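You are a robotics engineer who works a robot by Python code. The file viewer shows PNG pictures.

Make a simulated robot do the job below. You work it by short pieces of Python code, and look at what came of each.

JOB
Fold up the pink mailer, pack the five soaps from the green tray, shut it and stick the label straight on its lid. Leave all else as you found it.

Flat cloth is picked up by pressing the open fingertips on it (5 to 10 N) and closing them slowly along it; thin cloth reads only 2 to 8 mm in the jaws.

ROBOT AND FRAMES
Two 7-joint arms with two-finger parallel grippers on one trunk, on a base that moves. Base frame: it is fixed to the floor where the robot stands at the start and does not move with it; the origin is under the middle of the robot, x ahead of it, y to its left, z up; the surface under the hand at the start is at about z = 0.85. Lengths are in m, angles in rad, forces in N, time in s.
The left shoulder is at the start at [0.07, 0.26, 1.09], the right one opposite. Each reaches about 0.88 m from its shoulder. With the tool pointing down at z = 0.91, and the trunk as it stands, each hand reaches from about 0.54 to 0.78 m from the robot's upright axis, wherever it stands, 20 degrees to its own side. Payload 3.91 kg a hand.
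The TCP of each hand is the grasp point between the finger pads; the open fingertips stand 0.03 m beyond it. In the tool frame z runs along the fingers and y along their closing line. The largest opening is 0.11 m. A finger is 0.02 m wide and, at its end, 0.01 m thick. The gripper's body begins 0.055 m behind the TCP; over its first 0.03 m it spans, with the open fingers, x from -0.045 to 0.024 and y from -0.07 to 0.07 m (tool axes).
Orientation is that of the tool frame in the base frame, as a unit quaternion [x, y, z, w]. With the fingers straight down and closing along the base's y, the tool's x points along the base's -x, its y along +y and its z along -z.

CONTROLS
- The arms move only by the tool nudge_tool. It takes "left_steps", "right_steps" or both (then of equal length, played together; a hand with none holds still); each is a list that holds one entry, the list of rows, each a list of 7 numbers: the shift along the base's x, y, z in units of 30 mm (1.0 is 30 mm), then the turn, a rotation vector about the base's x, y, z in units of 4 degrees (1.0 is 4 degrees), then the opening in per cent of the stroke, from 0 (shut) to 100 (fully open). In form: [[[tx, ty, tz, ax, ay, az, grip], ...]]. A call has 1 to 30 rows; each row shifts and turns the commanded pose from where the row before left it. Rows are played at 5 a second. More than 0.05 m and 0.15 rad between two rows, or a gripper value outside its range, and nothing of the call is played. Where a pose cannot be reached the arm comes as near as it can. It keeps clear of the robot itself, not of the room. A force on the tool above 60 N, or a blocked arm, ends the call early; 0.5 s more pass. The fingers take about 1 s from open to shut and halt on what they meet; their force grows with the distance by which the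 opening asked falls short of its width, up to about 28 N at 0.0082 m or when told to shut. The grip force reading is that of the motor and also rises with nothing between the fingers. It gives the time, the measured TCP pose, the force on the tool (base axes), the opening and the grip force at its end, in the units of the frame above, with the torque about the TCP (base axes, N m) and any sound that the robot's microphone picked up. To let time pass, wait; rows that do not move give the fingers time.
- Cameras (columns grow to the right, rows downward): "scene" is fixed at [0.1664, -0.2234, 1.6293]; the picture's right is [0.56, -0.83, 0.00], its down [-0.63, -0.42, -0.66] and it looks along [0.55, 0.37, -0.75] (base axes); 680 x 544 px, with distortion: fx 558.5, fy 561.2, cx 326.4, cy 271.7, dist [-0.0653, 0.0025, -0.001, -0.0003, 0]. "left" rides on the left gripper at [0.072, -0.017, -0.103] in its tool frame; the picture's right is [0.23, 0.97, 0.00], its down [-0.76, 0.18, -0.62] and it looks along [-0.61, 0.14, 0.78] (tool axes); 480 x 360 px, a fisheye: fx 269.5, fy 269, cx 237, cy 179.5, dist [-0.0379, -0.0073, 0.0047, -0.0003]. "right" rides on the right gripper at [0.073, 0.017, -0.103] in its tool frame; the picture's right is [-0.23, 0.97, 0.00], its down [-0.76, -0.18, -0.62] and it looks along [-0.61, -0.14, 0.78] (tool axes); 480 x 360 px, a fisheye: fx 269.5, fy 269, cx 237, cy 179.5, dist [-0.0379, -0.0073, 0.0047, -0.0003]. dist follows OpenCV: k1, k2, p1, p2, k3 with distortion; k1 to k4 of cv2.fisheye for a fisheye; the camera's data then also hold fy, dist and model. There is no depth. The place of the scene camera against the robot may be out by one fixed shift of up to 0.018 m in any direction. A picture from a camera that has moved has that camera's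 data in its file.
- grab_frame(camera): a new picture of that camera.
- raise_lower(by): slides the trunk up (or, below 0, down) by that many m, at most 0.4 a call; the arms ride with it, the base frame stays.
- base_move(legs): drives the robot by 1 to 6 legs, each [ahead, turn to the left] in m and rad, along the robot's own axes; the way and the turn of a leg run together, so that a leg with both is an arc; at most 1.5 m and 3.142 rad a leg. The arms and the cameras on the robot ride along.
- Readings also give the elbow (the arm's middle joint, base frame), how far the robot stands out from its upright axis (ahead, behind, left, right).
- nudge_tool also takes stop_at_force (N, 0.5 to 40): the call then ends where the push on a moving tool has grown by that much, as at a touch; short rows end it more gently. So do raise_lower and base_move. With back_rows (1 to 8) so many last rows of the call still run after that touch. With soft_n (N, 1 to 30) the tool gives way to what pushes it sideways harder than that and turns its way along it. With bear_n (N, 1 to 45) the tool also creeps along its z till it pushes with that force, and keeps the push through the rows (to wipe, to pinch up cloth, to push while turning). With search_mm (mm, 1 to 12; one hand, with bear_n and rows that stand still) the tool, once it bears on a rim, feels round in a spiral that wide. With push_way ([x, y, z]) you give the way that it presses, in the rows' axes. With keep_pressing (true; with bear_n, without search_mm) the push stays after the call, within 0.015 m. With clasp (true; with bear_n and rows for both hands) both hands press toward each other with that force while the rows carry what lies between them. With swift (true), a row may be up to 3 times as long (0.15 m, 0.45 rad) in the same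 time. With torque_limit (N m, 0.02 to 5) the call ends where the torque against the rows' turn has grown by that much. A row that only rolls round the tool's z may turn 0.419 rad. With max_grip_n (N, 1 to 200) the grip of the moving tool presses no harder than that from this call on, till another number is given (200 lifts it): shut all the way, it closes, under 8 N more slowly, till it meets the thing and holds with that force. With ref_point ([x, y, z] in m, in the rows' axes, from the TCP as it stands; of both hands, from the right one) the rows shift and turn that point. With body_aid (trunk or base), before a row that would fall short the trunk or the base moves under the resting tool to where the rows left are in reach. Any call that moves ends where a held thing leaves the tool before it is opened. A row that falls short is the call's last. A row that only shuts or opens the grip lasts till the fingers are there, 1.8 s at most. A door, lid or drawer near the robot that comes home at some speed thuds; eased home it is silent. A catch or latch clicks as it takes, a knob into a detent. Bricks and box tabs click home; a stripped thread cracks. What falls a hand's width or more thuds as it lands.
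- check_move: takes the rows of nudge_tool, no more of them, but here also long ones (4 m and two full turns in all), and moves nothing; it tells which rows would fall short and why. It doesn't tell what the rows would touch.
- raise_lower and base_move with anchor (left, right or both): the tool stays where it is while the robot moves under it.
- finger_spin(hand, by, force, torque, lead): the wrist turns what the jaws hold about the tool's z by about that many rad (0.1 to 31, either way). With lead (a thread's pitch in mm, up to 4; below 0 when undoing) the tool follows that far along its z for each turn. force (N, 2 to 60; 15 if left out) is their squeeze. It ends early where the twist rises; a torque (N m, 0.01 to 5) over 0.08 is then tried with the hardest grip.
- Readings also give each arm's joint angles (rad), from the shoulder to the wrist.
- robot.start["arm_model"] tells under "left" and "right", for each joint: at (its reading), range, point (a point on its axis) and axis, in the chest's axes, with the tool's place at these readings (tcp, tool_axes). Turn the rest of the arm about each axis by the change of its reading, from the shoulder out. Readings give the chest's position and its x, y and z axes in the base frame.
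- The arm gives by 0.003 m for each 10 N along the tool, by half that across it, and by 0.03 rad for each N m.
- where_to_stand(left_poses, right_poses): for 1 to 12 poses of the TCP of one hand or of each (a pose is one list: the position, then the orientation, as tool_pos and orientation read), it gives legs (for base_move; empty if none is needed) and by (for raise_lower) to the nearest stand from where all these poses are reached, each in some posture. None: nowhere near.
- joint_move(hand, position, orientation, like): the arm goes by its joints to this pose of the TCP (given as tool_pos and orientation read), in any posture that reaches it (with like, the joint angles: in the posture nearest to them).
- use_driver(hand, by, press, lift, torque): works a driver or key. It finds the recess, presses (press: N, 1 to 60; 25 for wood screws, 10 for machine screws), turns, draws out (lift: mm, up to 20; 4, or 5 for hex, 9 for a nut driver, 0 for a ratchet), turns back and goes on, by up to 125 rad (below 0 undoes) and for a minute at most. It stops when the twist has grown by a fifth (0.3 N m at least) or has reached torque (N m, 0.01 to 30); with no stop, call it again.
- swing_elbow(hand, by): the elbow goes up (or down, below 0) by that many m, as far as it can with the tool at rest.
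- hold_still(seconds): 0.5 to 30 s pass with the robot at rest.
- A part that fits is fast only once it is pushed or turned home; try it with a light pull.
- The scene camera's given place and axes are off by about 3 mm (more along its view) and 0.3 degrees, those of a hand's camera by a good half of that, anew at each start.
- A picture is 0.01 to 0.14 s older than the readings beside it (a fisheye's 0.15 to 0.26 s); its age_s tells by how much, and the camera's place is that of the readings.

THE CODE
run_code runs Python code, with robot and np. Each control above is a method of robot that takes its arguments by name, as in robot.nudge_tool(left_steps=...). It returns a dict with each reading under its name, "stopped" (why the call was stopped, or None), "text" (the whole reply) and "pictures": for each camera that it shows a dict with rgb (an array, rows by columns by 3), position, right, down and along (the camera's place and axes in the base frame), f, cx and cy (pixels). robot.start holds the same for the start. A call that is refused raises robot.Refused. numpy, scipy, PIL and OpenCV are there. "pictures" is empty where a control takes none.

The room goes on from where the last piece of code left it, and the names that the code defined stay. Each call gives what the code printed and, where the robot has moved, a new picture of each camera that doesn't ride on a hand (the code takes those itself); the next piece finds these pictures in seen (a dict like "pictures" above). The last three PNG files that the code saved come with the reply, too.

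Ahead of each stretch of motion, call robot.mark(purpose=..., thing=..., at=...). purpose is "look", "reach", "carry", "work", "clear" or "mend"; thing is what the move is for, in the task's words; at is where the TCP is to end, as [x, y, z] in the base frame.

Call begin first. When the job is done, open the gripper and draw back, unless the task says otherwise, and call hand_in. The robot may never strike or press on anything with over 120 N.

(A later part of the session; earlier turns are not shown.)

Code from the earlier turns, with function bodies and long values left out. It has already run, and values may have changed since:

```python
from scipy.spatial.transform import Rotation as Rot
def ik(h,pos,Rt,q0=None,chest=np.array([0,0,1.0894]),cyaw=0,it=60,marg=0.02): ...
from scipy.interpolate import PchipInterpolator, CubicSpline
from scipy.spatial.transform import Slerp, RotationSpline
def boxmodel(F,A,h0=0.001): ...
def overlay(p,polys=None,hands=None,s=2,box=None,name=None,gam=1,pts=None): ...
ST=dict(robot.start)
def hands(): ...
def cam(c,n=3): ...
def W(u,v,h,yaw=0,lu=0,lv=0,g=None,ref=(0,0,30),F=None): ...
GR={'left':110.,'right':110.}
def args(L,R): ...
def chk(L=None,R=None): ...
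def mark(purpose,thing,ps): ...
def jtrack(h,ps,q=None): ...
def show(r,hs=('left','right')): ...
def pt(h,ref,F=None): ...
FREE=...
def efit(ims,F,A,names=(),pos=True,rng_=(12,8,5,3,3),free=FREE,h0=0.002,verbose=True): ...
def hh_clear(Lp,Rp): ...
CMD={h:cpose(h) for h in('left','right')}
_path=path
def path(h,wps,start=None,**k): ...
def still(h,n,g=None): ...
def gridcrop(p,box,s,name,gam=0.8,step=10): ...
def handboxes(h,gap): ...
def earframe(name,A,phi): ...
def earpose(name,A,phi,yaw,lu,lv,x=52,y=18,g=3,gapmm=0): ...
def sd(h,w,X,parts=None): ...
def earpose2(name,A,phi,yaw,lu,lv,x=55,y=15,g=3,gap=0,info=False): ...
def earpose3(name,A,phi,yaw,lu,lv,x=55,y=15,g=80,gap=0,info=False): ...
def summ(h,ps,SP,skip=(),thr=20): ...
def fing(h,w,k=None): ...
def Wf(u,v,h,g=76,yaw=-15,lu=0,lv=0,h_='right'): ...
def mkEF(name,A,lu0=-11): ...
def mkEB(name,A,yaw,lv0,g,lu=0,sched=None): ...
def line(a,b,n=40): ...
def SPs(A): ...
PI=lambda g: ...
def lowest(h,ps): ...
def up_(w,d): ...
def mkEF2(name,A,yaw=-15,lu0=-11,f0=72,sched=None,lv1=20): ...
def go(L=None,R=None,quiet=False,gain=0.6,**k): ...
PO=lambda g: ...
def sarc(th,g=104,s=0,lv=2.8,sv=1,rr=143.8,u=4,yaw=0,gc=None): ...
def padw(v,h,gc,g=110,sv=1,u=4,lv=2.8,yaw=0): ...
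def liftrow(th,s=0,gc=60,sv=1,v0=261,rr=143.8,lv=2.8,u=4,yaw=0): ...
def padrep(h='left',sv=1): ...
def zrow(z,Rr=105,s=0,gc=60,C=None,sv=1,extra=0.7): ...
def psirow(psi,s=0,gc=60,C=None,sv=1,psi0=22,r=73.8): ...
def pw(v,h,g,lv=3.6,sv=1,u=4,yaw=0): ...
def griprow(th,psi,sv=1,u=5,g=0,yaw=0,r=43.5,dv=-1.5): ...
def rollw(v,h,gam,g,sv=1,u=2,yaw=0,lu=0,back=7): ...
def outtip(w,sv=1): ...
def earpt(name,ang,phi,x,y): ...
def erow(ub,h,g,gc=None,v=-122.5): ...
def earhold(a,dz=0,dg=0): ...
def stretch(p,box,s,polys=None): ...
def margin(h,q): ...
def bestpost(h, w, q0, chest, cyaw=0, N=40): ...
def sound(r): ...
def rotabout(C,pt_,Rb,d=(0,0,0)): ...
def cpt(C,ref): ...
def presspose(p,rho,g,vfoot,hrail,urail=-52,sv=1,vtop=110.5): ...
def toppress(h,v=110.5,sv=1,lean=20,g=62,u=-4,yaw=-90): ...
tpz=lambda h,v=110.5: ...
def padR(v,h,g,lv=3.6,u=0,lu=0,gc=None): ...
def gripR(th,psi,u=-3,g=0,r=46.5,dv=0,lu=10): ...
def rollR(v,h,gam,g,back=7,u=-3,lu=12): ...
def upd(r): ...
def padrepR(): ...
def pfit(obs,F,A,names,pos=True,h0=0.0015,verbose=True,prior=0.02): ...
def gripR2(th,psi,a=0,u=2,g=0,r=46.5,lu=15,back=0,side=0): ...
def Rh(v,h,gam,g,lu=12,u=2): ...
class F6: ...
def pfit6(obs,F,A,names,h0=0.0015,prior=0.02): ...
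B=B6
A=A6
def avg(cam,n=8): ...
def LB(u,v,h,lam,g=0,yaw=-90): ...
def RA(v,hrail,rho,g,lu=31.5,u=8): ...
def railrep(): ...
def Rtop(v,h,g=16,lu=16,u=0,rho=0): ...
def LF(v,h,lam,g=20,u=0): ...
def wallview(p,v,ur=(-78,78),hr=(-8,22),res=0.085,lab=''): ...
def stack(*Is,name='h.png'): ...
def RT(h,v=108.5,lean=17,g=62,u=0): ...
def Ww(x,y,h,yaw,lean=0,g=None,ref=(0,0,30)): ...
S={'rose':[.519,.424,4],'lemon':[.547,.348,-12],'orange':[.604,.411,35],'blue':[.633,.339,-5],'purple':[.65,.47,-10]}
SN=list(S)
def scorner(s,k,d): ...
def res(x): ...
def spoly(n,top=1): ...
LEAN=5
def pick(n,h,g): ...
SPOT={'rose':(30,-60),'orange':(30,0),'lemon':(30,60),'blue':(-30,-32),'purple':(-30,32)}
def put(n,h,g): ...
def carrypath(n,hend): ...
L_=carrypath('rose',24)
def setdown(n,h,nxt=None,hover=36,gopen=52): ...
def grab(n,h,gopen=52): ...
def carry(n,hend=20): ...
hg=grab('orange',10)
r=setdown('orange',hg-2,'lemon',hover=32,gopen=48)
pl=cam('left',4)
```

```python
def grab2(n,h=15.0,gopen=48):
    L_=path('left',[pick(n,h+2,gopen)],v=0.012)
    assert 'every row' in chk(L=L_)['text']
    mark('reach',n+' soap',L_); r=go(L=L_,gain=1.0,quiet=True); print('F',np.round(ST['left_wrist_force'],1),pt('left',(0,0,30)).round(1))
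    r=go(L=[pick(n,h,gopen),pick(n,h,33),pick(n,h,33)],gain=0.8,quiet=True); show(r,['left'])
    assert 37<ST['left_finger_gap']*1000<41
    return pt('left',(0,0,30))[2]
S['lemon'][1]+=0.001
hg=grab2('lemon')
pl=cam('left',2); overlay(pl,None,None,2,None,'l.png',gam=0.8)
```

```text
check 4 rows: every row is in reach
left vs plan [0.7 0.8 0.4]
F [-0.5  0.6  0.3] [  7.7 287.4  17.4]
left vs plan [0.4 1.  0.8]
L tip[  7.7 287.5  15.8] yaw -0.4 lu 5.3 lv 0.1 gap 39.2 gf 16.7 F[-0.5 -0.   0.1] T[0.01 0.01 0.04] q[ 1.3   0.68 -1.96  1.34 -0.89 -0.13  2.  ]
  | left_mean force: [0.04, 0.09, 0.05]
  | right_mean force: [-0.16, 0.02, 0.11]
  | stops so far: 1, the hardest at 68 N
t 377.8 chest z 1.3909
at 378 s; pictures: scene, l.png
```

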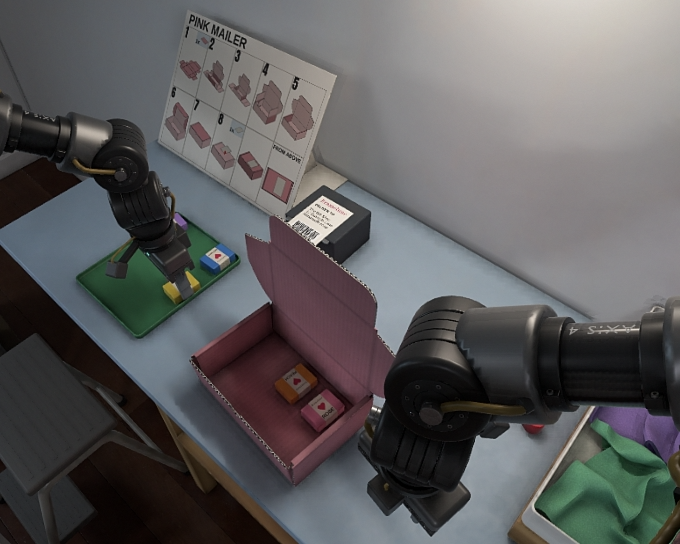

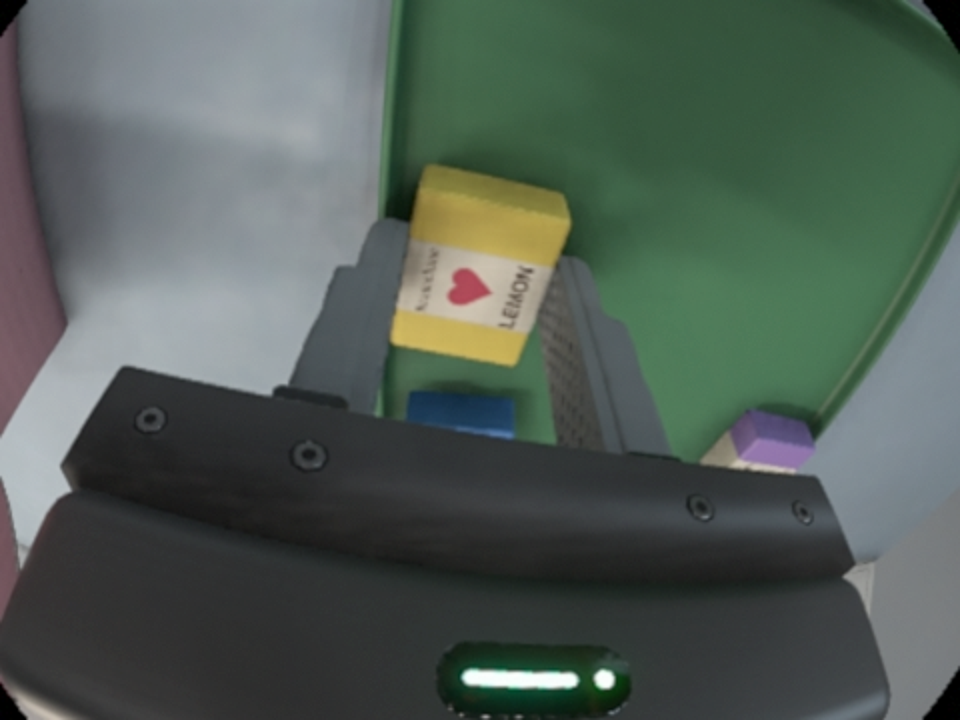

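```python
carry('lemon',hend=27); r=setdown('lemon',hg-1.2,'blue',hover=32,gopen=48)
pl=cam('left',4); overlay(pl,{n:spoly(n) for n in('blue','purple')},None,2,None,'l.png',gam=0.8)
```

```text
10 {'lid': (9.4, 'motor', 7)}
check 10 rows: every row is in reach
left vs plan [-1.2 -1.6 -0.3]
L tip[28.6 58.4 26.7] yaw 0.1 lu 4.7 lv 0.0 gap 39.2 gf 17.0 F[ 0.1  0.1 -0.1] T[-0.02 -0.   -0.04] q[ 1.27  0.26 -1.9   1.43 -1.07 -0.29  2.48]
  | stops so far: 1, the hardest at 68 N
t 380.3 chest z 1.3953
check 5 rows: every row is in reach
left vs plan [-0.4 -0.3  0.5]
F at floor [-0.1  0.2 -0.9] [29.5 59.7 15.1]
12 {'aL': (12.9, 'tip', 1), 'iL': (12.9, 'tip', 1), 'sL': (17.3, 'tip', 1), 'dL': (14.9, 'body2', 5)}
check 12 rows: every row is in reach
left vs plan [-1.9 -0.1  0.7]
L tip[ 92.9 295.9  32.7] yaw 6.0 lu 5.3 lv -0.4 gap 48.1 gf 0.1 F[ 1.1  1.  -0.7] T[-0.02  0.05  0.  ] q[ 1.31  0.45 -1.95  0.87 -0.96  0.09  1.96]
  | stops so far: 1, the hardest at 68 N
t 384.9 chest z 1.3924
at 385 s; pictures: scene, l.png
```

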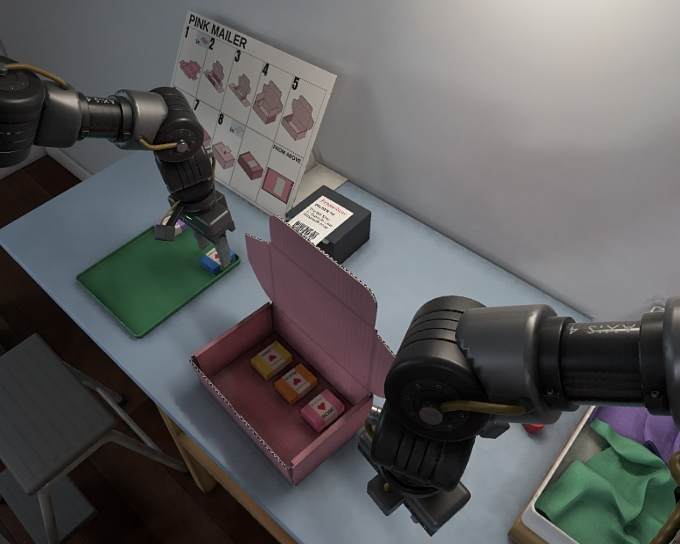

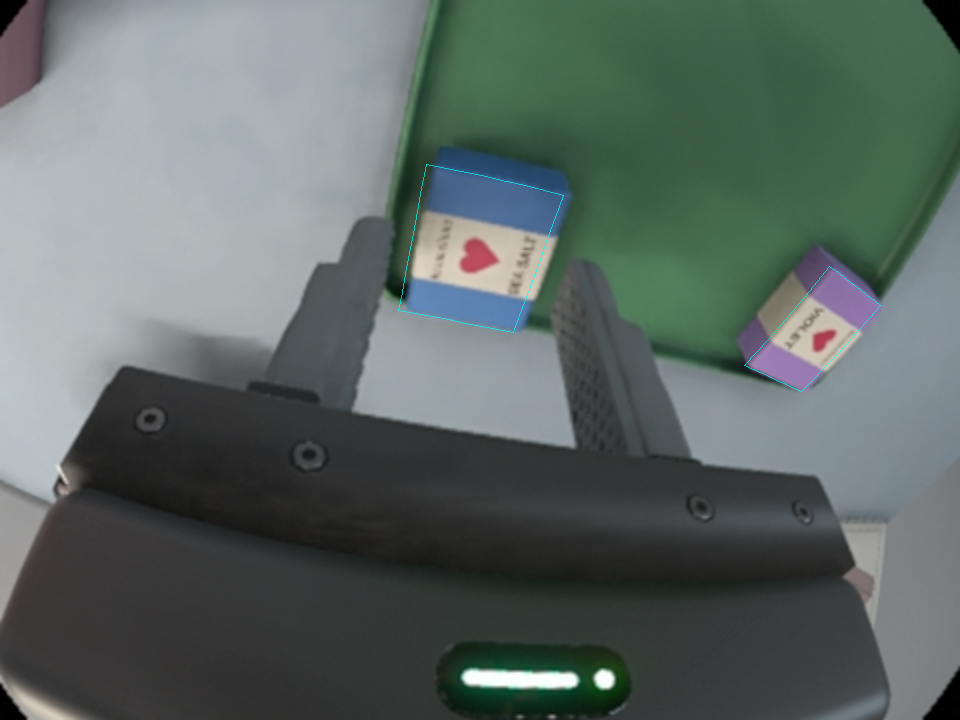

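```python
S['blue'][1]+=0.002
hg=grab2('blue',h=15.0); carry('blue',hend=27)
ch=np.array(ST['chest position']); q=np.array(ST['left_joint angles'])
for ln in(5,10,14):
    w=Ww(S['purple'][0],S['purple'][1],15,S['purple'][2],ln,48); print(ln,jtrack('left',path('left',[pick('blue',80,48),w])))
    print(robot.check_move(**args([w],None))['text'][:400])
```

```text
check 4 rows: every row is in reach
left vs plan [ 0.9 -0.  -2.6]
F [-0.4  0.1 -0.3] [ 94.8 297.9  14.4]
left vs plan [0.1 0.3 1.7]
L tip[ 94.4 298.2  16.7] yaw 6.1 lu 5.2 lv -0.4 gap 39.1 gf 16.7 F[ 0.  -0.2  0.7] T[-0.02  0.03  0.01] q[ 1.28  0.41 -1.96  0.79 -0.93  0.12  1.92]
  | left_mean force: [-0.09, -0.08, 0.28]
  | right_mean force: [0.24, 0.32, 0.0]
  | stops so far: 1, the hardest at 68 N
t 387.2 chest z 1.3924
13 {}
check 13 rows: every row is in reach
left vs plan [0.2 0.  0.4]
L tip[-29.9 -31.8  27.4] yaw 0.2 lu 4.9 lv -0.3 gap 39.1 gf 17.0 F[-0.  -0.7 -0.2] T[-0.    0.01  0.01] q[ 1.24  0.12 -1.92  1.6  -1.16 -0.42  2.81]
  | stops so far: 1, the hardest at 68 N
t 390.2 chest z 1.3939
5 (array([ 1.19,  0.34, -2.52,  0.23, -0.58,  0.79,  1.84]), np.float64(0.0001))
every row is in reach
10 (array([ 1.24,  0.48, -2.16,  0.47, -0.71,  0.47,  1.61]), np.float64(0.0002))
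every row is in reach
14 (array([ 1.25,  0.58, -2.08,  0.65, -0.64,  0.33,  1.62]), np.float64(0.0001))
every row is in reach
at 390 s; pictures: scene
```

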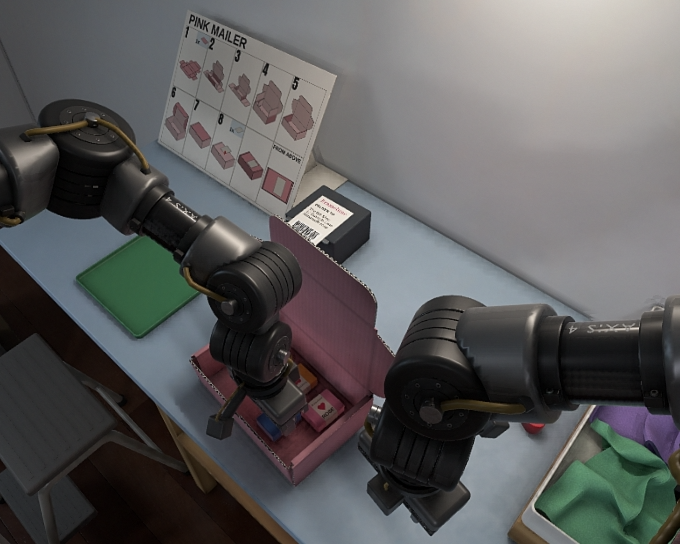

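```python
LN={n:5 for n in SN}; LN['purple']=10
def pick(n,h,g): s=S[n]; return Ww(s[0],s[1],h,s[2],LN[n],g)
def put(n,h,g): u,v=SPOT[n]; return W(u,v,h,0,LN[n],0,g=g)
r=setdown('blue',hg-1.2,'purple',hover=30,gopen=48)
pl=cam('left',4); overlay(pl,{n:spoly(n) for n in('purple',)},None,2,None,'l.png',gam=0.8)
```

```text
check 4 rows: every row is in reach
left vs plan [-0.2  0.1 -0.4]
F at floor [-0.1 -0.5  1.4] [-30.  -31.9  15.1]
17 {}
check 17 rows: every row is in reach
left vs plan [ 0.1 -0.2 -0.2]
L tip[ 76.8 430.   29.8] yaw -3.4 lu 10.0 lv 0.7 gap 48.1 gf 0.1 F[-0.1  0.2 -0.4] T[-0.    0.05  0.05] q[ 1.26  0.51 -2.08  0.52 -0.77  0.41  1.55]
  | stops so far: 1, the hardest at 68 N
t 395.5 chest z 1.3951
at 396 s; pictures: scene, l.png
```

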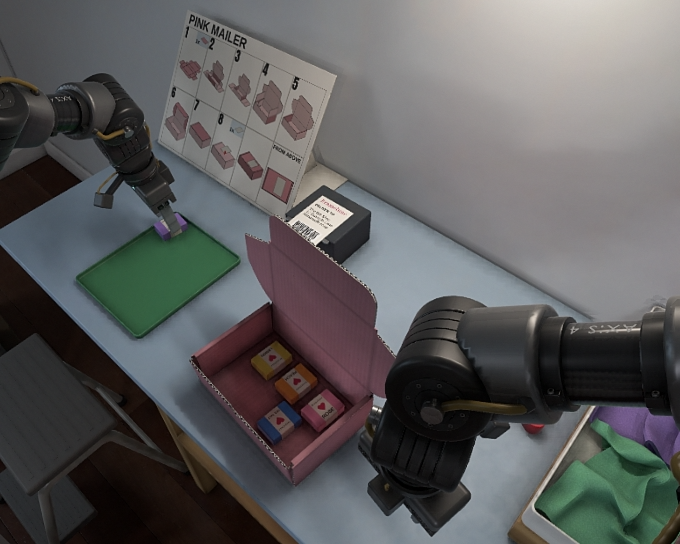

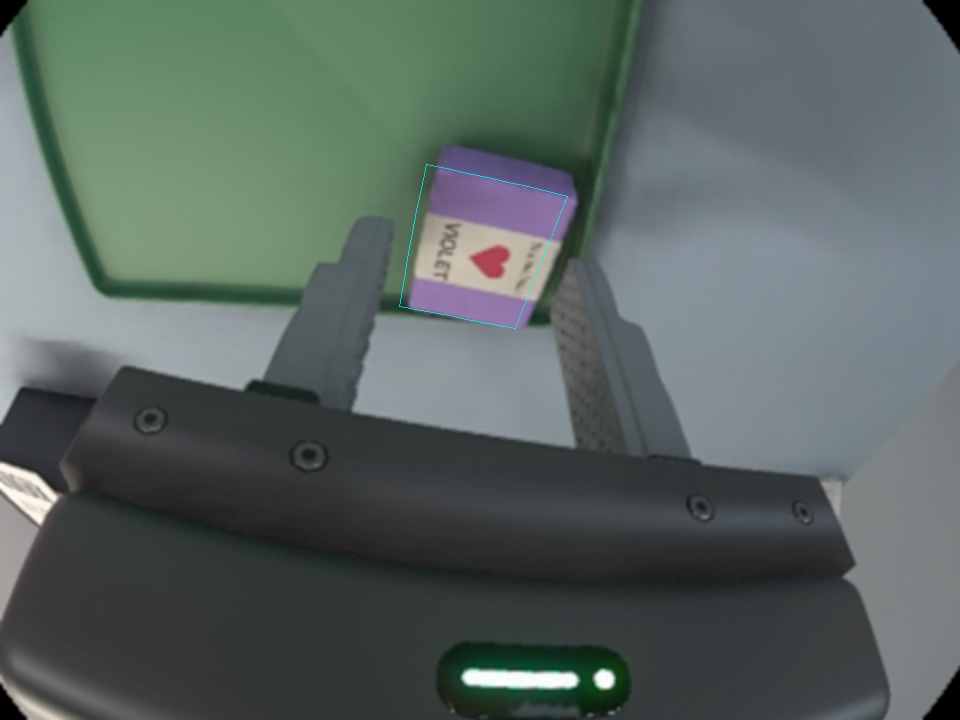

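```python
S['purple'][1]+=0.0031; S['purple'][0]+=0.0015
hg=grab2('purple',h=15.5,gopen=48)
LEAN=10; carry('purple',hend=27)
pl=cam('left',3); overlay(pl,boxmodel(B,A,0.0015),None,2,None,'l.png',gam=0.7)
```

```text
check 4 rows: every row is in reach
left vs plan [ 0.3  1.4 -0.1]
F [ 0.   0.6 -0.1] [ 77.7 434.9  17.4]
left vs plan [-0.8 -0.9 -0.5]
L tip[ 76.8 432.8  15. ] yaw -3.1 lu 10.2 lv 0.3 gap 39.2 gf 16.4 F[-0.7 -0.3  1.2] T[ 0.04 -0.07  0.03] q[ 1.23  0.48 -2.13  0.45 -0.73  0.46  1.58]
  | left_mean force: [-0.13, 0.13, 0.61]
  | right_mean force: [-0.04, 0.11, 0.05]
  | stops so far: 1, the hardest at 68 N
t 397.9 chest z 1.3935
14 {}
check 14 rows: every row is in reach
left vs plan [ 2.3 -0.7 -0.1]
L tip[-27.8  31.3  26.9] yaw 0.1 lu 9.9 lv -0.0 gap 39.2 gf 16.6 F[-0.1  0.1  0.1] T[ 0.02  0.04 -0.01] q[ 1.23  0.3  -1.91  1.73 -1.1  -0.55  2.7 ]
  | stops so far: 1, the hardest at 68 N
t 401.3 chest z 1.3936
at 401 s; pictures: scene, l.png
```

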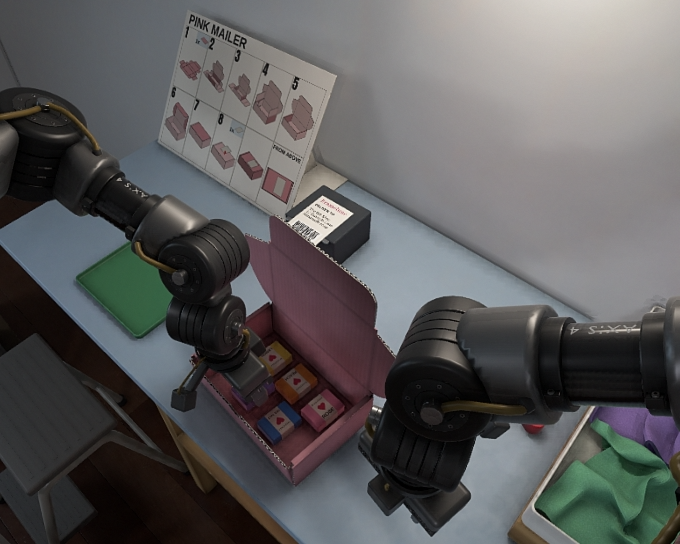

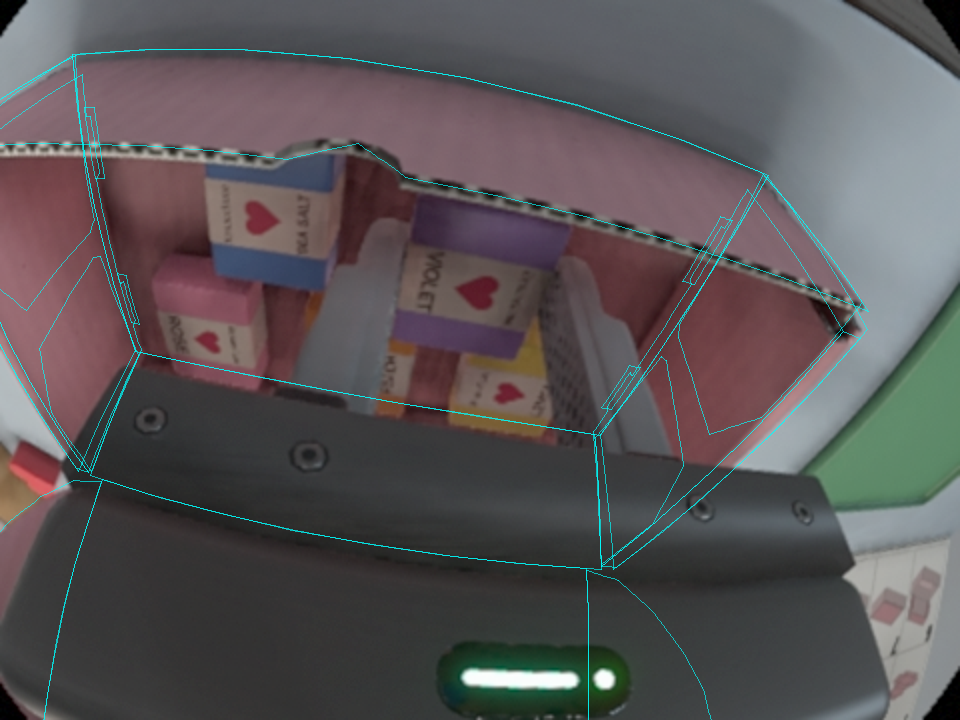

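```python
def lidframe(al,b=None):
    b=np.radians(A['b'] if b is None else b); a=np.radians(al)
    H=np.array([75+68*np.cos(b),0,1.5+68*np.sin(b)]); y=np.array([-np.cos(a),0,np.sin(a)]); n=np.array([-np.sin(a),0,-np.cos(a)])
    return H,y,n
def mkpose(P,z,x,g):
    R=np.c_[x,np.cross(z,x),z]; Rw=B.R@R
    return (B.w(P/1000.)-Rw[:,2]*0.03,Rw,g)
def flap(sv,al,ph,g=0,x=33,y=100,dl=6,b=None,back=0,side=0):
    H,yy,n=lidframe(al,b); V=np.array([0,sv,0.]); p=np.radians(ph); d=np.cos(p)*V+np.sin(p)*n; m=-np.sin(p)*V+np.cos(p)*n; e=np.radians(dl)
    z=-(np.cos(e)*yy+np.sin(e)*d); xx=-np.cos(e)*d+np.sin(e)*yy
    return mkpose(H+y*yy+106.5*V+x*d-back*z+side*m,z,xx,g)
def tuckp(al,ta,g=0,r=40,v=82,eps=15,b=None,back=0,sv=-1):
    H,yy,n=lidframe(al,b); V=np.array([0,sv,0.]); t=np.radians(ta); d=np.cos(t)*yy+np.sin(t)*n; e=np.radians(eps)
    z=-(np.cos(e)*V-np.sin(e)*d); xx=-np.cos(e)*d-np.sin(e)*V
    return mkpose(H+145*yy+r*d+v*V-back*z,z,xx,g)
def Aat(al,ph=0,ta=0,b=None):
    b=A['b'] if b is None else b; return dict(A,b=b,lid=180-al-b,dL=ph,dR=ph,tuck=ta)
w=flap(1,92,90); print(B.R.T@w[1],cpt(w,(0,0,30)), (B.l(boxmodel(B,Aat(92,90),0.0015)['dL'])*1000).round(0))
def track(h,ws,q,chest):
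    out=[]; last=None
    for w in ws:
        for ww in ([w] if last is None else _path(h,[w],start=last,ease=False)):
            q,e=ik(h,ww[0],ww[1],q,chest=chest,marg=0.0)
        m,qb=bestpost(h,w,q,chest,N=8); last=w
        if qb is not None: q=qb
        out.append((round(m,2),q.round(1).tolist()))
    return out
qL=np.array([1.3,0.4,-1.9,1.8,-1.0,-0.3,-1.9]); qR=np.array([1.6,0.3,-2.1,2.0,-1.0,-0.3,-1.2])
for dx in(0,-0.08,-0.16):
    for cz in(1.39,1.25):
        c=np.array([dx,0,cz])
        print(dx,cz,'L',[m for m,q in track('left',[flap(1,92,0),flap(1,92,100),flap(1,70,92),flap(1,55,90)],qL,c)],'R',[m for m,q in track('right',[flap(-1,92,0),flap(-1,92,100),flap(-1,70,92),flap(-1,55,90)],qR,c)])
```

```text
[[ 0.99756405 -0.          0.06975647]
 [-0.         -1.         -0.        ]
 [ 0.06975647  0.         -0.99756405]] [ 50.84527089 106.5        170.38114479] [[ 80. 107.  70.]
 [ 66. 107.  75.]
 [ 51. 107.  88.]
 [ 37. 107. 109.]
 [ 26. 107. 129.]
 [ 23. 106. 146.]
 [ 24. 106. 186.]
 [ 85. 106. 206.]]
0 1.39 L [np.float64(0.39), np.float64(0.38), np.float64(0.45), np.float64(0.34)] R [np.float64(0.46), np.float64(0.38), np.float64(0.19), -9]
0 1.25 L [np.float64(0.37), np.float64(0.39), np.float64(0.28), np.float64(0.08)] R [np.float64(0.44), np.float64(0.38), np.float64(0.23), -9]
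-0.08 1.39 L [np.float64(0.32), np.float64(0.38), np.float64(0.54), np.float64(0.58)] R [np.float64(0.46), np.float64(0.3), np.float64(0.28), np.float64(0.1)]
-0.08 1.25 L [np.float64(0.18), np.float64(0.29), np.float64(0.49), np.float64(0.37)] R [np.float64(0.43), np.float64(0.34), np.float64(0.29), np.float64(0.12)]
-0.16 1.39 L [-9, np.float64(0.22), np.float64(0.39), np.float64(0.85)] R [np.float64(0.16), np.float64(0.12), np.float64(0.31), np.float64(0.23)]
-0.16 1.25 L [-9, np.float64(0.2), np.float64(0.51), np.float64(0.59)] R [np.float64(0.23), np.float64(0.15), np.float64(0.3), np.float64(0.21)]
at 401 s; pictures: none, as the robot has not moved
```

```python
FK=dict(x=42,y=102,dl=-2)
c=np.array(ST['chest position'])
seqF=[(92,0),(92,45),(92,95),(78,93),(62,91)]
for h,sv,q in(('left',1,qL),('right',-1,qR)):
    ws=[flap(sv,al,ph,**FK) for al,ph in seqF]
    for (al,ph),w,t in zip(seqF,ws,track(h,ws,q,c)):
        print(h,al,ph,t,summ(h,[w],SPs(Aat(al,ph)),thr=15,skip=('dL','dR')))
print([hh_clear([flap(1,al,ph,**FK)],[flap(-1,al,ph,**FK)]) for al,ph in seqF])
seqT=[(62,0),(58,35),(50,70),(38,95),(28,104),(22,104)]
for eps in(0,15,25):
    ws=[flap(-1,62,91,**FK),flap(-1,62,91,back=40,**FK),tuckp(62,0,eps=eps,back=45)]+[tuckp(al,ta,eps=eps) for al,ta in seqT]
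    T_=track('right',ws,np.array([1.5,0,-2.1,1.9,-1.2,-0.5,0.6]),c)
    print('eps',eps,T_[2])
    for (al,ta),w,t in zip(seqT,ws[3:],T_[3:]): print('  ',al,ta,t,summ('right',[w],SPs(Aat(al,91,ta)),thr=12,skip=('tuck',)),round((w[0]-w[1][:,2]*0.235)[2]-0.85,3))
```

```text
left 92 0 (np.float64(0.32), [1.7, 0.3, -2.1, 1.3, -1.1, 0.2, -2.3]) {'tuck': (11.6, 'cam', 0)}
left 92 45 (np.float64(0.3), [1.8, 0.3, -2.3, 1.5, -1.0, 0.3, -1.4]) {}
left 92 95 (np.float64(0.39), [1.7, 0.3, -2.1, 1.5, -1.1, 0.2, -0.5]) {'tuck': (3.4, 'body2', 0)}
left 78 93 (np.float64(0.43), [1.7, 0.4, -2.1, 1.9, -1.0, -0.2, -0.3]) {'tuck': (5.3, 'body2', 0)}
left 62 91 (np.float64(0.41), [1.5, 0.5, -2.1, 2.1, -1.0, -0.7, -0.4]) {'tuck': (7.3, 'body2', 0)}
right 92 0 (np.float64(0.42), [1.7, 0.1, -2.1, 1.5, -1.0, 0.2, -1.4]) {'tuck': (11.6, 'cam', 0)}
right 92 45 (np.float64(0.41), [1.7, 0.1, -2.1, 1.6, -1.1, 0.2, -0.6]) {}
right 92 95 (np.float64(0.39), [1.7, 0.0, -2.1, 1.6, -1.1, 0.2, 0.3]) {'tuck': (3.4, 'body2', 0)}
right 78 93 (np.float64(0.35), [1.7, -0.0, -2.1, 1.8, -1.1, -0.2, 0.5]) {'tuck': (5.3, 'body2', 0)}
right 62 91 (np.float64(0.16), [1.6, -0.2, -2.2, 1.9, -1.3, -0.5, 0.9]) {'tuck': (7.3, 'body2', 0)}
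[(np.float64(90.0), 'cam', 'cam'), (np.float64(124.6), 'cam', 'cam'), (np.float64(89.5), 'body2', 'body2'), (np.float64(94.0), 'body2', 'body2'), (np.float64(98.6), 'body2', 'body2')]
eps 0 (np.float64(0.58), [0.9, 0.8, -1.8, 1.9, 0.4, 0.3, 0.4])
   62 0 (np.float64(0.62), [1.0, 0.7, -1.9, 1.9, 0.5, 0.2, 0.4]) {} 0.233
   58 35 (np.float64(0.63), [0.9, 0.7, -1.9, 1.9, 0.5, 0.2, -0.3]) {} 0.208
   50 70 (np.float64(0.63), [0.8, 0.6, -1.9, 1.8, 0.5, 0.3, -1.1]) {} 0.167
   38 95 (np.float64(0.62), [0.8, 0.6, -1.9, 1.7, 0.5, 0.3, -1.8]) {'dR': (3.3, 'fin', 0)} 0.125
   28 104 (np.float64(0.64), [0.7, 0.6, -1.9, 1.6, 0.5, 0.4, -2.1]) {'dR': (0.8, 'tip', 0)} 0.099
   22 104 (np.float64(0.7), [0.7, 0.5, -1.9, 1.5, 0.5, 0.4, -2.2]) {'f': (6.4, 'fin', 0), 'eFR': (5.1, 'fin', 0), 'dR': (0.8, 'tip', 0), 'sR': (0.6, 'fin', 0), 'aR': (0.6, 'fin', 0), 'iR': (0.6, 'fin', 0)} 0.084
eps 15 (np.float64(0.86), [0.8, 0.7, -1.7, 1.7, 0.4, 0.7, 0.4])
   62 0 (np.float64(0.85), [0.8, 0.6, -1.7, 1.7, 0.4, 0.6, 0.4]) {} 0.172
   58 35 (np.float64(0.77), [0.9, 0.6, -1.8, 1.7, 0.3, 0.6, -0.3]) {} 0.181
   50 70 (np.float64(0.65), [1.0, 0.6, -1.9, 1.7, 0.2, 0.4, -1.0]) {'dR': (10.9, 'fin', 0)} 0.19
   38 95 (np.float64(0.61), [0.9, 0.6, -2.0, 1.8, 0.2, 0.2, -1.7]) {'dR': (-0.0, 'fin', 0)} 0.183
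   28 104 (np.float64(0.65), [0.8, 0.6, -1.9, 1.7, 0.3, 0.1, -2.1]) {'dR': (-0.4, 'fin', 0)} 0.165
   22 104 (np.float64(0.73), [0.8, 0.6, -1.8, 1.7, 0.2, 0.1, -2.3]) {'f': (9.4, 'tip', 0), 'dR': (-0.4, 'fin', 0), 'sR': (9.1, 'fin', 0), 'aR': (7.9, 'tip', 0), 'iR': (7.9, 'tip', 0)} 0.152
eps 25 (np.float64(1.01), [0.6, 0.6, -1.5, 1.5, 0.3, 1.0, 0.4])
   62 0 (np.float64(0.95), [0.7, 0.6, -1.5, 1.5, 0.3, 0.9, 0.4]) {} 0.134
   58 35 (np.float64(0.8), [0.9, 0.6, -1.8, 1.5, 0.2, 0.9, -0.3]) {} 0.164
   50 70 (np.float64(0.56), [1.1, 0.6, -2.0, 1.7, 0.2, 0.6, -1.0]) {'dR': (7.1, 'fin', 0)} 0.205
   38 95 (np.float64(0.5), [1.1, 0.6, -2.1, 1.8, 0.1, 0.2, -1.6]) {'dR': (-1.4, 'fin', 0)} 0.219
   28 104 (np.float64(0.55), [1.0, 0.6, -2.0, 1.8, 0.1, -0.0, -2.0]) {'dR': (-3.0, 'fin', 0)} 0.207
   22 104 (np.float64(0.63), [0.9, 0.6, -1.9, 1.8, 0.1, -0.0, -2.2]) {'f': (9.9, 'tip', 0), 'dR': (-3.0, 'fin', 0), 'aR': (11.7, 'tip', 0), 'iR': (11.7, 'tip', 0)} 0.195
at 401 s; pictures: none, as the robot has not moved
```

```python
r=setdown('purple',hg-1.2)
ps=cam('scene',5)
_,A9=efit([ps],B,A,['lid'],False,free={k:FREE[k] for k in('tuck','dL','dR')}); A.update(lid=A9['lid']); AL=180-A['b']-A['lid']; print(A['b'],A['lid'],AL)
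def bigpath(h,wps,start,v=0.045,w=0.3,n=None):
    Pp=np.array([start[0]]+[x[0] for x in wps]); Rr=Rot.from_matrix([start[1]]+[x[1] for x in wps]); G=[start[2]]+[x[2] for x in wps]
    d=np.maximum(np.maximum(np.linalg.norm(np.diff(Pp,axis=0),axis=1)/v,(Rr[1:]*Rr[:-1].inv()).magnitude()/w),0.05); s=np.r_[0,np.cumsum(d)]
    N=n or int(np.ceil(s[-1]+2)); wt=np.ones(N); wt[0]=wt[-1]=0.35; wt[1]=wt[-2]=0.8
    t=np.clip(np.cumsum(wt)/wt.sum()*s[-1],0,s[-1]); fp=PchipInterpolator(s,Pp); fr=Slerp(s,Rr)
    return [(fp(x),fr(x).as_matrix(),float(np.interp(x,s,G))) for x in t]
st=put('purple',hg-1.2,47)
wl=[put('purple',42,47),W(-32,38,100,-15,6,0,g=44),W(-30,70,170,-100,0,0,g=40),W(0,115,212,-190,0,0,g=38),W(55,146,218,-258,0,0,g=38),flap(1,AL,0,g=38,back=34,**FK)]
wr=[W(5,-235,190,-160,3,-2,g=40),W(50,-180,220,-112,0,0,g=38),flap(-1,AL,0,g=38,back=34,**FK)]
L_=bigpath('left',wl,st,w=0.3); R_=bigpath('right',wr,(*CMD['right'],GR['right']),n=len(L_))
L_=[st]+L_; R_=[(*CMD['right'],GR['right'])]+R_
print(len(L_),summ('left',L_[2:],SPs(A),thr=25,skip=('soap','tray','base')),summ('right',R_,SPs(A),thr=25),hh_clear(L_,R_),jtrack('left',L_),jtrack('right',R_))
print(robot.check_move(**args(L_,R_))['text'][:600])
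```

```text
check 5 rows: every row is in reach
left vs plan [-1.9  0.7  2. ]
F at floor [ 0.   0.  -1.1] [-31.9  32.8  15.7]
fit [0.   0.   0.   3.91] n [57] rms 0.5 -> [0.4758 0.0761 0.85  ] -13.6
85.5 3.910806198538093 90.5891938014619
20 {'dL': (18.3, 'tip', 16)} {'dR': (20.5, 'tip', 18)} (np.float64(87.6), 'cam', 'cam') (array([ 1.83,  0.25, -2.3 ,  1.46, -0.98,  0.31, -2.17]), np.float64(0.0)) (array([ 1.85,  0.07, -2.22,  1.63, -0.96,  0.25, -1.36]), np.float64(0.0001))
every row is in reach
at 402 s; pictures: scene
```

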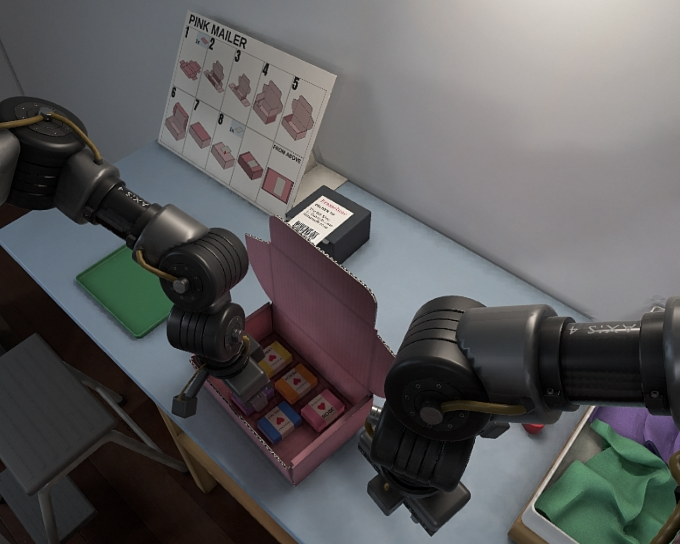

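```python
print(len(L_),len(R_))
print(A)
hands()
```

```text
20 20
{'f': 87, 'eFL': 90, 'eFR': 90, 'b': 85.5, 'lid': np.float64(3.910806198538093), 'eBR': 90, 'eBL': 90, 'sL': 90, 'aL': 90, 'bL': 90, 'sR': 90, 'aR': 90, 'bR': 90}
at 402 s; pictures: none, as the robot has not moved
```

```python
def inB(ps):
    for p in ps:
        tip=(p[0]+p[1][:,2]*0.03)
        t=(tip-B.w(np.zeros(3)))@B.R*1000
        print(t.round(1),(B.R.T@p[1][:,2]).round(2),(B.R.T@p[1][:,0]).round(2),round(p[2],1))
inB([(*CMD['left'],GR['left'])]); print(); inB(L_); print(); inB(R_)
SP=SPs(A)
print(summ('left',L_,SP)); print(summ('right',R_,SP))
```

```text
[-30.   32.   13.8] [ 0.17 -0.   -0.98] [-0.98  0.   -0.17] 33.0

[-30.   32.   13.8] [ 0.17  0.   -0.98] [-0.98  0.   -0.17] 47
[-30.   32.   29.1] [ 0.17 -0.   -0.98] [-0.98  0.   -0.17] 47.0
[-30.8  33.2  66.2] [ 0.15 -0.   -0.99] [-0.98  0.1  -0.15] 45.9
[-32.   38.8 103.7] [ 0.1  -0.   -0.99] [-0.95  0.3  -0.1 ] 43.9
[-32.2  43.9 123.2] [ 0.08 -0.01 -1.  ] [-0.82  0.56 -0.08] 43.1
[-32.2  49.7 138.4] [ 0.06 -0.02 -1.  ] [-0.63  0.78 -0.05] 42.3
[-31.9  56.1 150.5] [ 0.04 -0.02 -1.  ] [-0.38  0.92 -0.03] 41.5
[-31.2  63.1 160.7] [ 0.02 -0.01 -1.  ] [-0.1   0.99 -0.01] 40.7
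[-29.9  70.4 170.5] [ 0.  0. -1.] [0.19 0.98 0.  ] 40.0
[-27.   78.  180.6] [ 0.  0. -1.] [0.46 0.89 0.  ] 39.6
[-22.8  86.5 190.3] [ 0.  0. -1.] [0.7  0.72 0.  ] 39.2
[-17.2  95.4 199.1] [ 0.  0. -1.] [0.87 0.49 0.  ] 38.9
[-10.6 104.2 206.2] [ 0.  0. -1.] [0.98 0.21 0.  ] 38.5
[ -2.9 112.4 211. ] [ 0.  0. -1.] [ 1.   -0.07  0.  ] 38.1
[  5.8 120.1 213.5] [ 0.  0. -1.] [ 0.93 -0.36  0.  ] 38.0
[ 15.8 128.3 215.6] [ 0.  0. -1.] [ 0.79 -0.61  0.  ] 38.0
[ 28.7 136.4 217.1] [ 0.  0. -1.] [ 0.58 -0.81  0.  ] 38.0
[ 46.1 143.5 217.9] [ 0.  0. -1.] [ 0.33 -0.95  0.  ] 38.0
[ 67.3 147.2 213.2] [-0.01  0.02 -1.  ] [ 0.1  -0.99 -0.02] 38.0
[ 81.7 147.3 205.3] [-0.01  0.03 -1.  ] [-0.   -1.   -0.03] 38.0

[ -15.6 -251.4  138.3] [ 0.1   0.07 -0.99] [ 0.99 -0.09  0.1 ] 44.0
[ -14.1 -250.4  143.2] [ 0.1   0.06 -0.99] [ 0.99 -0.06  0.1 ] 43.7
[ -10.7 -248.   154.3] [ 0.09  0.06 -0.99] [1.   0.02 0.09] 43.0
[  -6.2 -244.6  167.3] [ 0.08  0.05 -1.  ] [0.99 0.12 0.08] 42.1
[  -1.7 -240.9  178.6] [ 0.07  0.05 -1.  ] [0.97 0.21 0.08] 41.2
[   3.  -236.8  187.3] [ 0.06  0.04 -1.  ] [0.95 0.3  0.07] 40.4
[   7.8 -232.3  193.2] [ 0.05  0.03 -1.  ] [0.92 0.39 0.06] 39.9
[  12.5 -227.1  198.5] [ 0.04  0.03 -1.  ] [0.88 0.48 0.05] 39.6
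[  17.2 -221.5  203.4] [ 0.03  0.03 -1.  ] [0.83 0.56 0.04] 39.4
[  22.  -215.4  207.9] [ 0.03  0.03 -1.  ] [0.77 0.64 0.04] 39.2
[  26.9 -209.   211.9] [ 0.02  0.02 -1.  ] [0.7  0.71 0.03] 39.0
[  31.9 -202.3  215.2] [ 0.02  0.02 -1.  ] [0.63 0.77 0.02] 38.7
[  37.3 -195.3  217.7] [ 0.01  0.01 -1.  ] [0.56 0.83 0.02] 38.5
[  43.  -188.2  219.3] [ 0.    0.01 -1.  ] [0.47 0.88 0.01] 38.3
[  49.1 -181.   220. ] [ 0.  0. -1.] [0.39 0.92 0.  ] 38.0
[  55.9 -173.6  219.1] [-0.   -0.01 -1.  ] [ 0.3   0.95 -0.01] 38.0
[  63.5 -165.7  216.2] [-0.01 -0.02 -1.  ] [ 0.2   0.98 -0.02] 38.0
[  71.8 -157.3  211.7] [-0.01 -0.02 -1.  ] [ 0.11  0.99 -0.03] 38.0
[  78.7 -150.4  207.3] [-0.01 -0.03 -1.  ] [ 0.03  1.   -0.03] 38.0
[  81.7 -147.3  205.3] [-0.01 -0.03 -1.  ] [-0.    1.   -0.03] 38.0
{'base': (10.6, 'tip', 0), 'dL': (18.3, 'tip', 18)}
{}
at 402 s; pictures: none, as the robot has not moved
```

```python
assert 'every row' in chk(L_,R_)['text']
mark('reach','dust flaps of the pink mailer',L_)
go(L_,R_,swift=True,gain=1.0)
pl=cam('left'); pr=cam('right'); ps=cam('scene')
M=boxmodel(B,A,0.0015)
overlay(pl,M,s=2,name='l.png'); overlay(pr,M,s=2,name='r.png'); overlay(ps,M,s=2,name='s.png')
```

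```text
check 20 rows: every row is in reach
left vs plan [-0.8 -0.5 -0.5]
right vs plan [0.  1.  0.3]
L tip[ 80.9 146.8 204.7] yaw 89.8 lu -0.7 lv -2.1 gap 38.0 gf 0.1 F[ 0.4 -0.6 -0.4] T[ 0.02  0.01 -0.03] q[ 1.79  0.28 -2.2   1.44 -1.07  0.26 -2.22]
R tip[  81.8 -146.2  205.5] yaw -89.8 lu -0.6 lv 1.9 gap 38.1 gf 0.1 F[ 0.7  0.3 -0.6] T[-0.01 -0.    0.01] q[ 1.84  0.07 -2.21  1.63 -0.97  0.25 -1.37]
  | stops so far: 1, the hardest at 68 N
t 407.7 chest z 1.3932
at 408 s; pictures: scene, l.png, r.png, s.png
```

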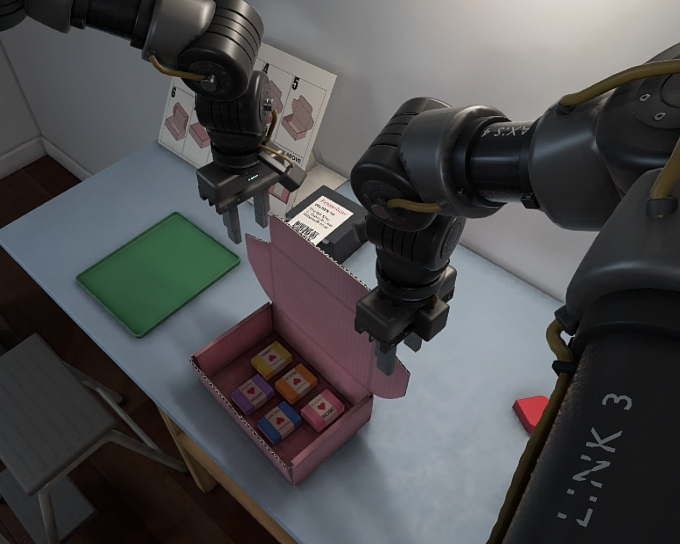

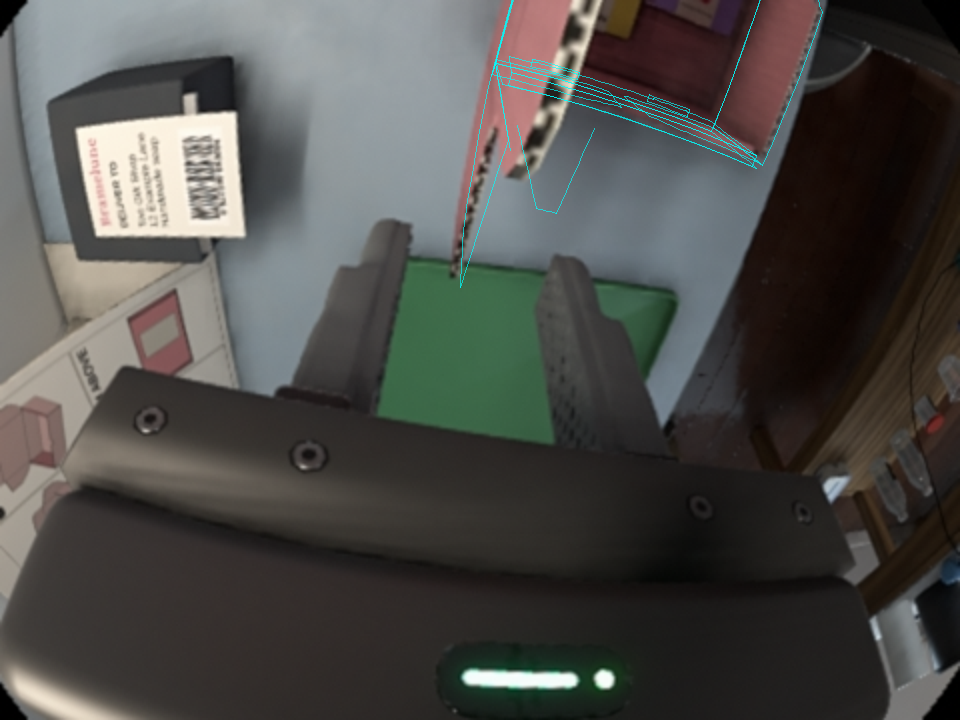

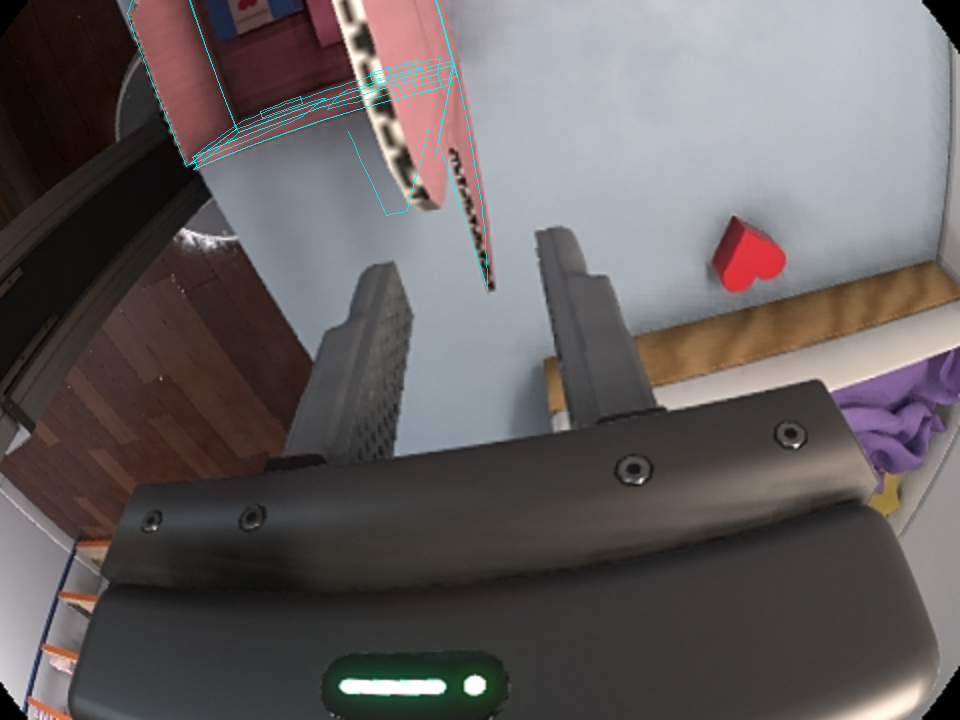

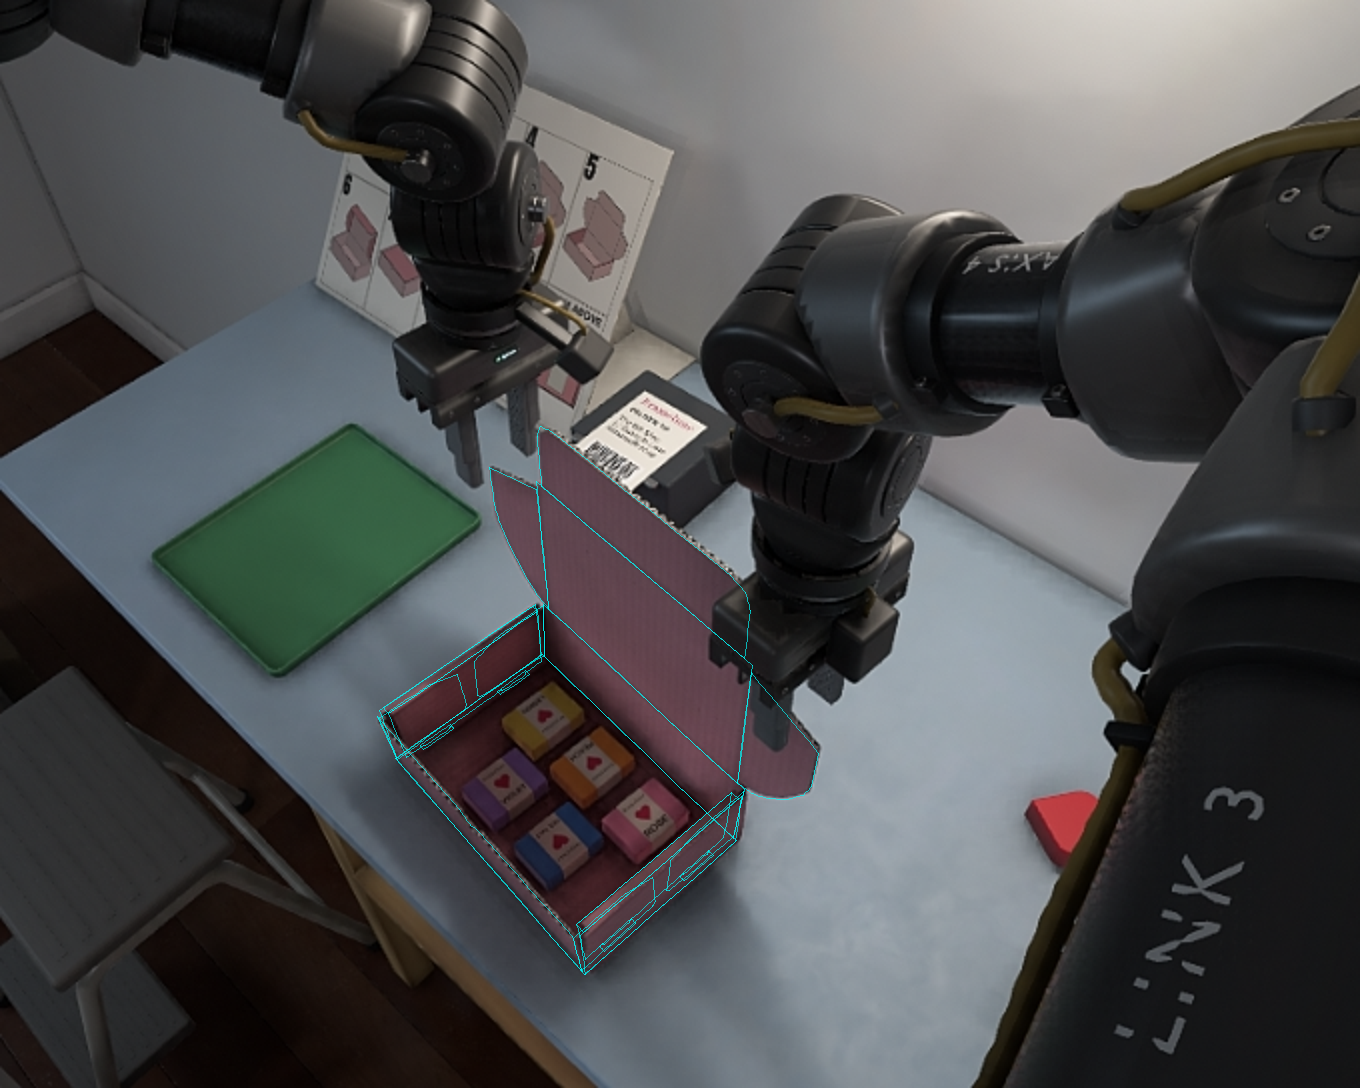

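```python
obs=[(pl,('dL',6),(455.5/2-.5,277/2-.5)),(pl,('dL',7),(496/2-.5,128/2-.5)),(pr,('dR',6),(491/2-.5,291/2-.5)),(pr,('dR',7),(453/2-.5,149/2-.5)),
     (ps,('dL',6),(491/2-.5,466/2-.5)),(ps,('dR',6),(819/2-.5,746/2-.5)),
     (pl,('tuck',5),(517/2-.5,178/2-.5)),(pr,('tuck',2),(423/2-.5,208/2-.5))]
F2,A2=pfit(obs,B,dict(A,dL=0,dR=0,tuck=0),['lid','dL','dR','tuck'],pos=False)
F3,A3=pfit(obs,B,dict(A,dL=0,dR=0,tuck=0),['lid','dL','dR','tuck'],pos=True,prior=0.3)
for F_,A_ in((F2,A2),(F3,A3)):
    M=boxmodel(F_,A_,0.0015)
    print((np.array([B.l(x) for x in M['dL'][[0,6,7]]])*1000).round(1).tolist(),(np.array([B.l(x) for x in M['dR'][[0,6,7]]])*1000).round(1).tolist())
overlay(pl,M,s=4,box=(190,0,400,180),name='l.png'); overlay(pr,M,s=4,box=(80,0,290,180),name='r.png')
print(FK,AL)
```

```text
off [0. 0. 0.] dyaw 0.0 {'lid': np.float64(2.5), 'dL': np.float64(1.1), 'dR': np.float64(1.8), 'tuck': np.float64(0.2)} res [[-0.2, 4.9], [-0.5, 4.7], [-0.0, -1.0], [-0.5, -4.9], [0.0, 0.3], [0.5, 3.2], [0.7, 13.0], [0.8, -0.9]]
off [-1.1 -1.6  0. ] dyaw -0.42 {'lid': np.float64(2.0), 'dL': np.float64(1.7), 'dR': np.float64(0.7), 'tuck': np.float64(0.5)} res [[-0.1, 2.1], [-0.7, 0.4], [0.2, 1.7], [-1.2, -0.6], [1.1, 0.9], [1.7, 4.5], [0.1, 4.5], [0.7, 7.1]]
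[[80.4, 106.5, 70.3], [83.2, 166.5, 184.3], [85.2, 106.5, 206.2]] [[80.4, -106.5, 70.3], [82.6, -166.5, 184.3], [85.2, -106.5, 206.2]]
[[80.1, 104.3, 70.3], [83.6, 164.3, 184.3], [85.9, 104.3, 206.2]] [[78.5, -108.6, 70.3], [82.2, -168.7, 184.2], [84.3, -108.7, 206.2]]
{'x': 42, 'y': 102, 'dl': -2} 90.5891938014619
at 408 s; pictures: l.png, r.png
```

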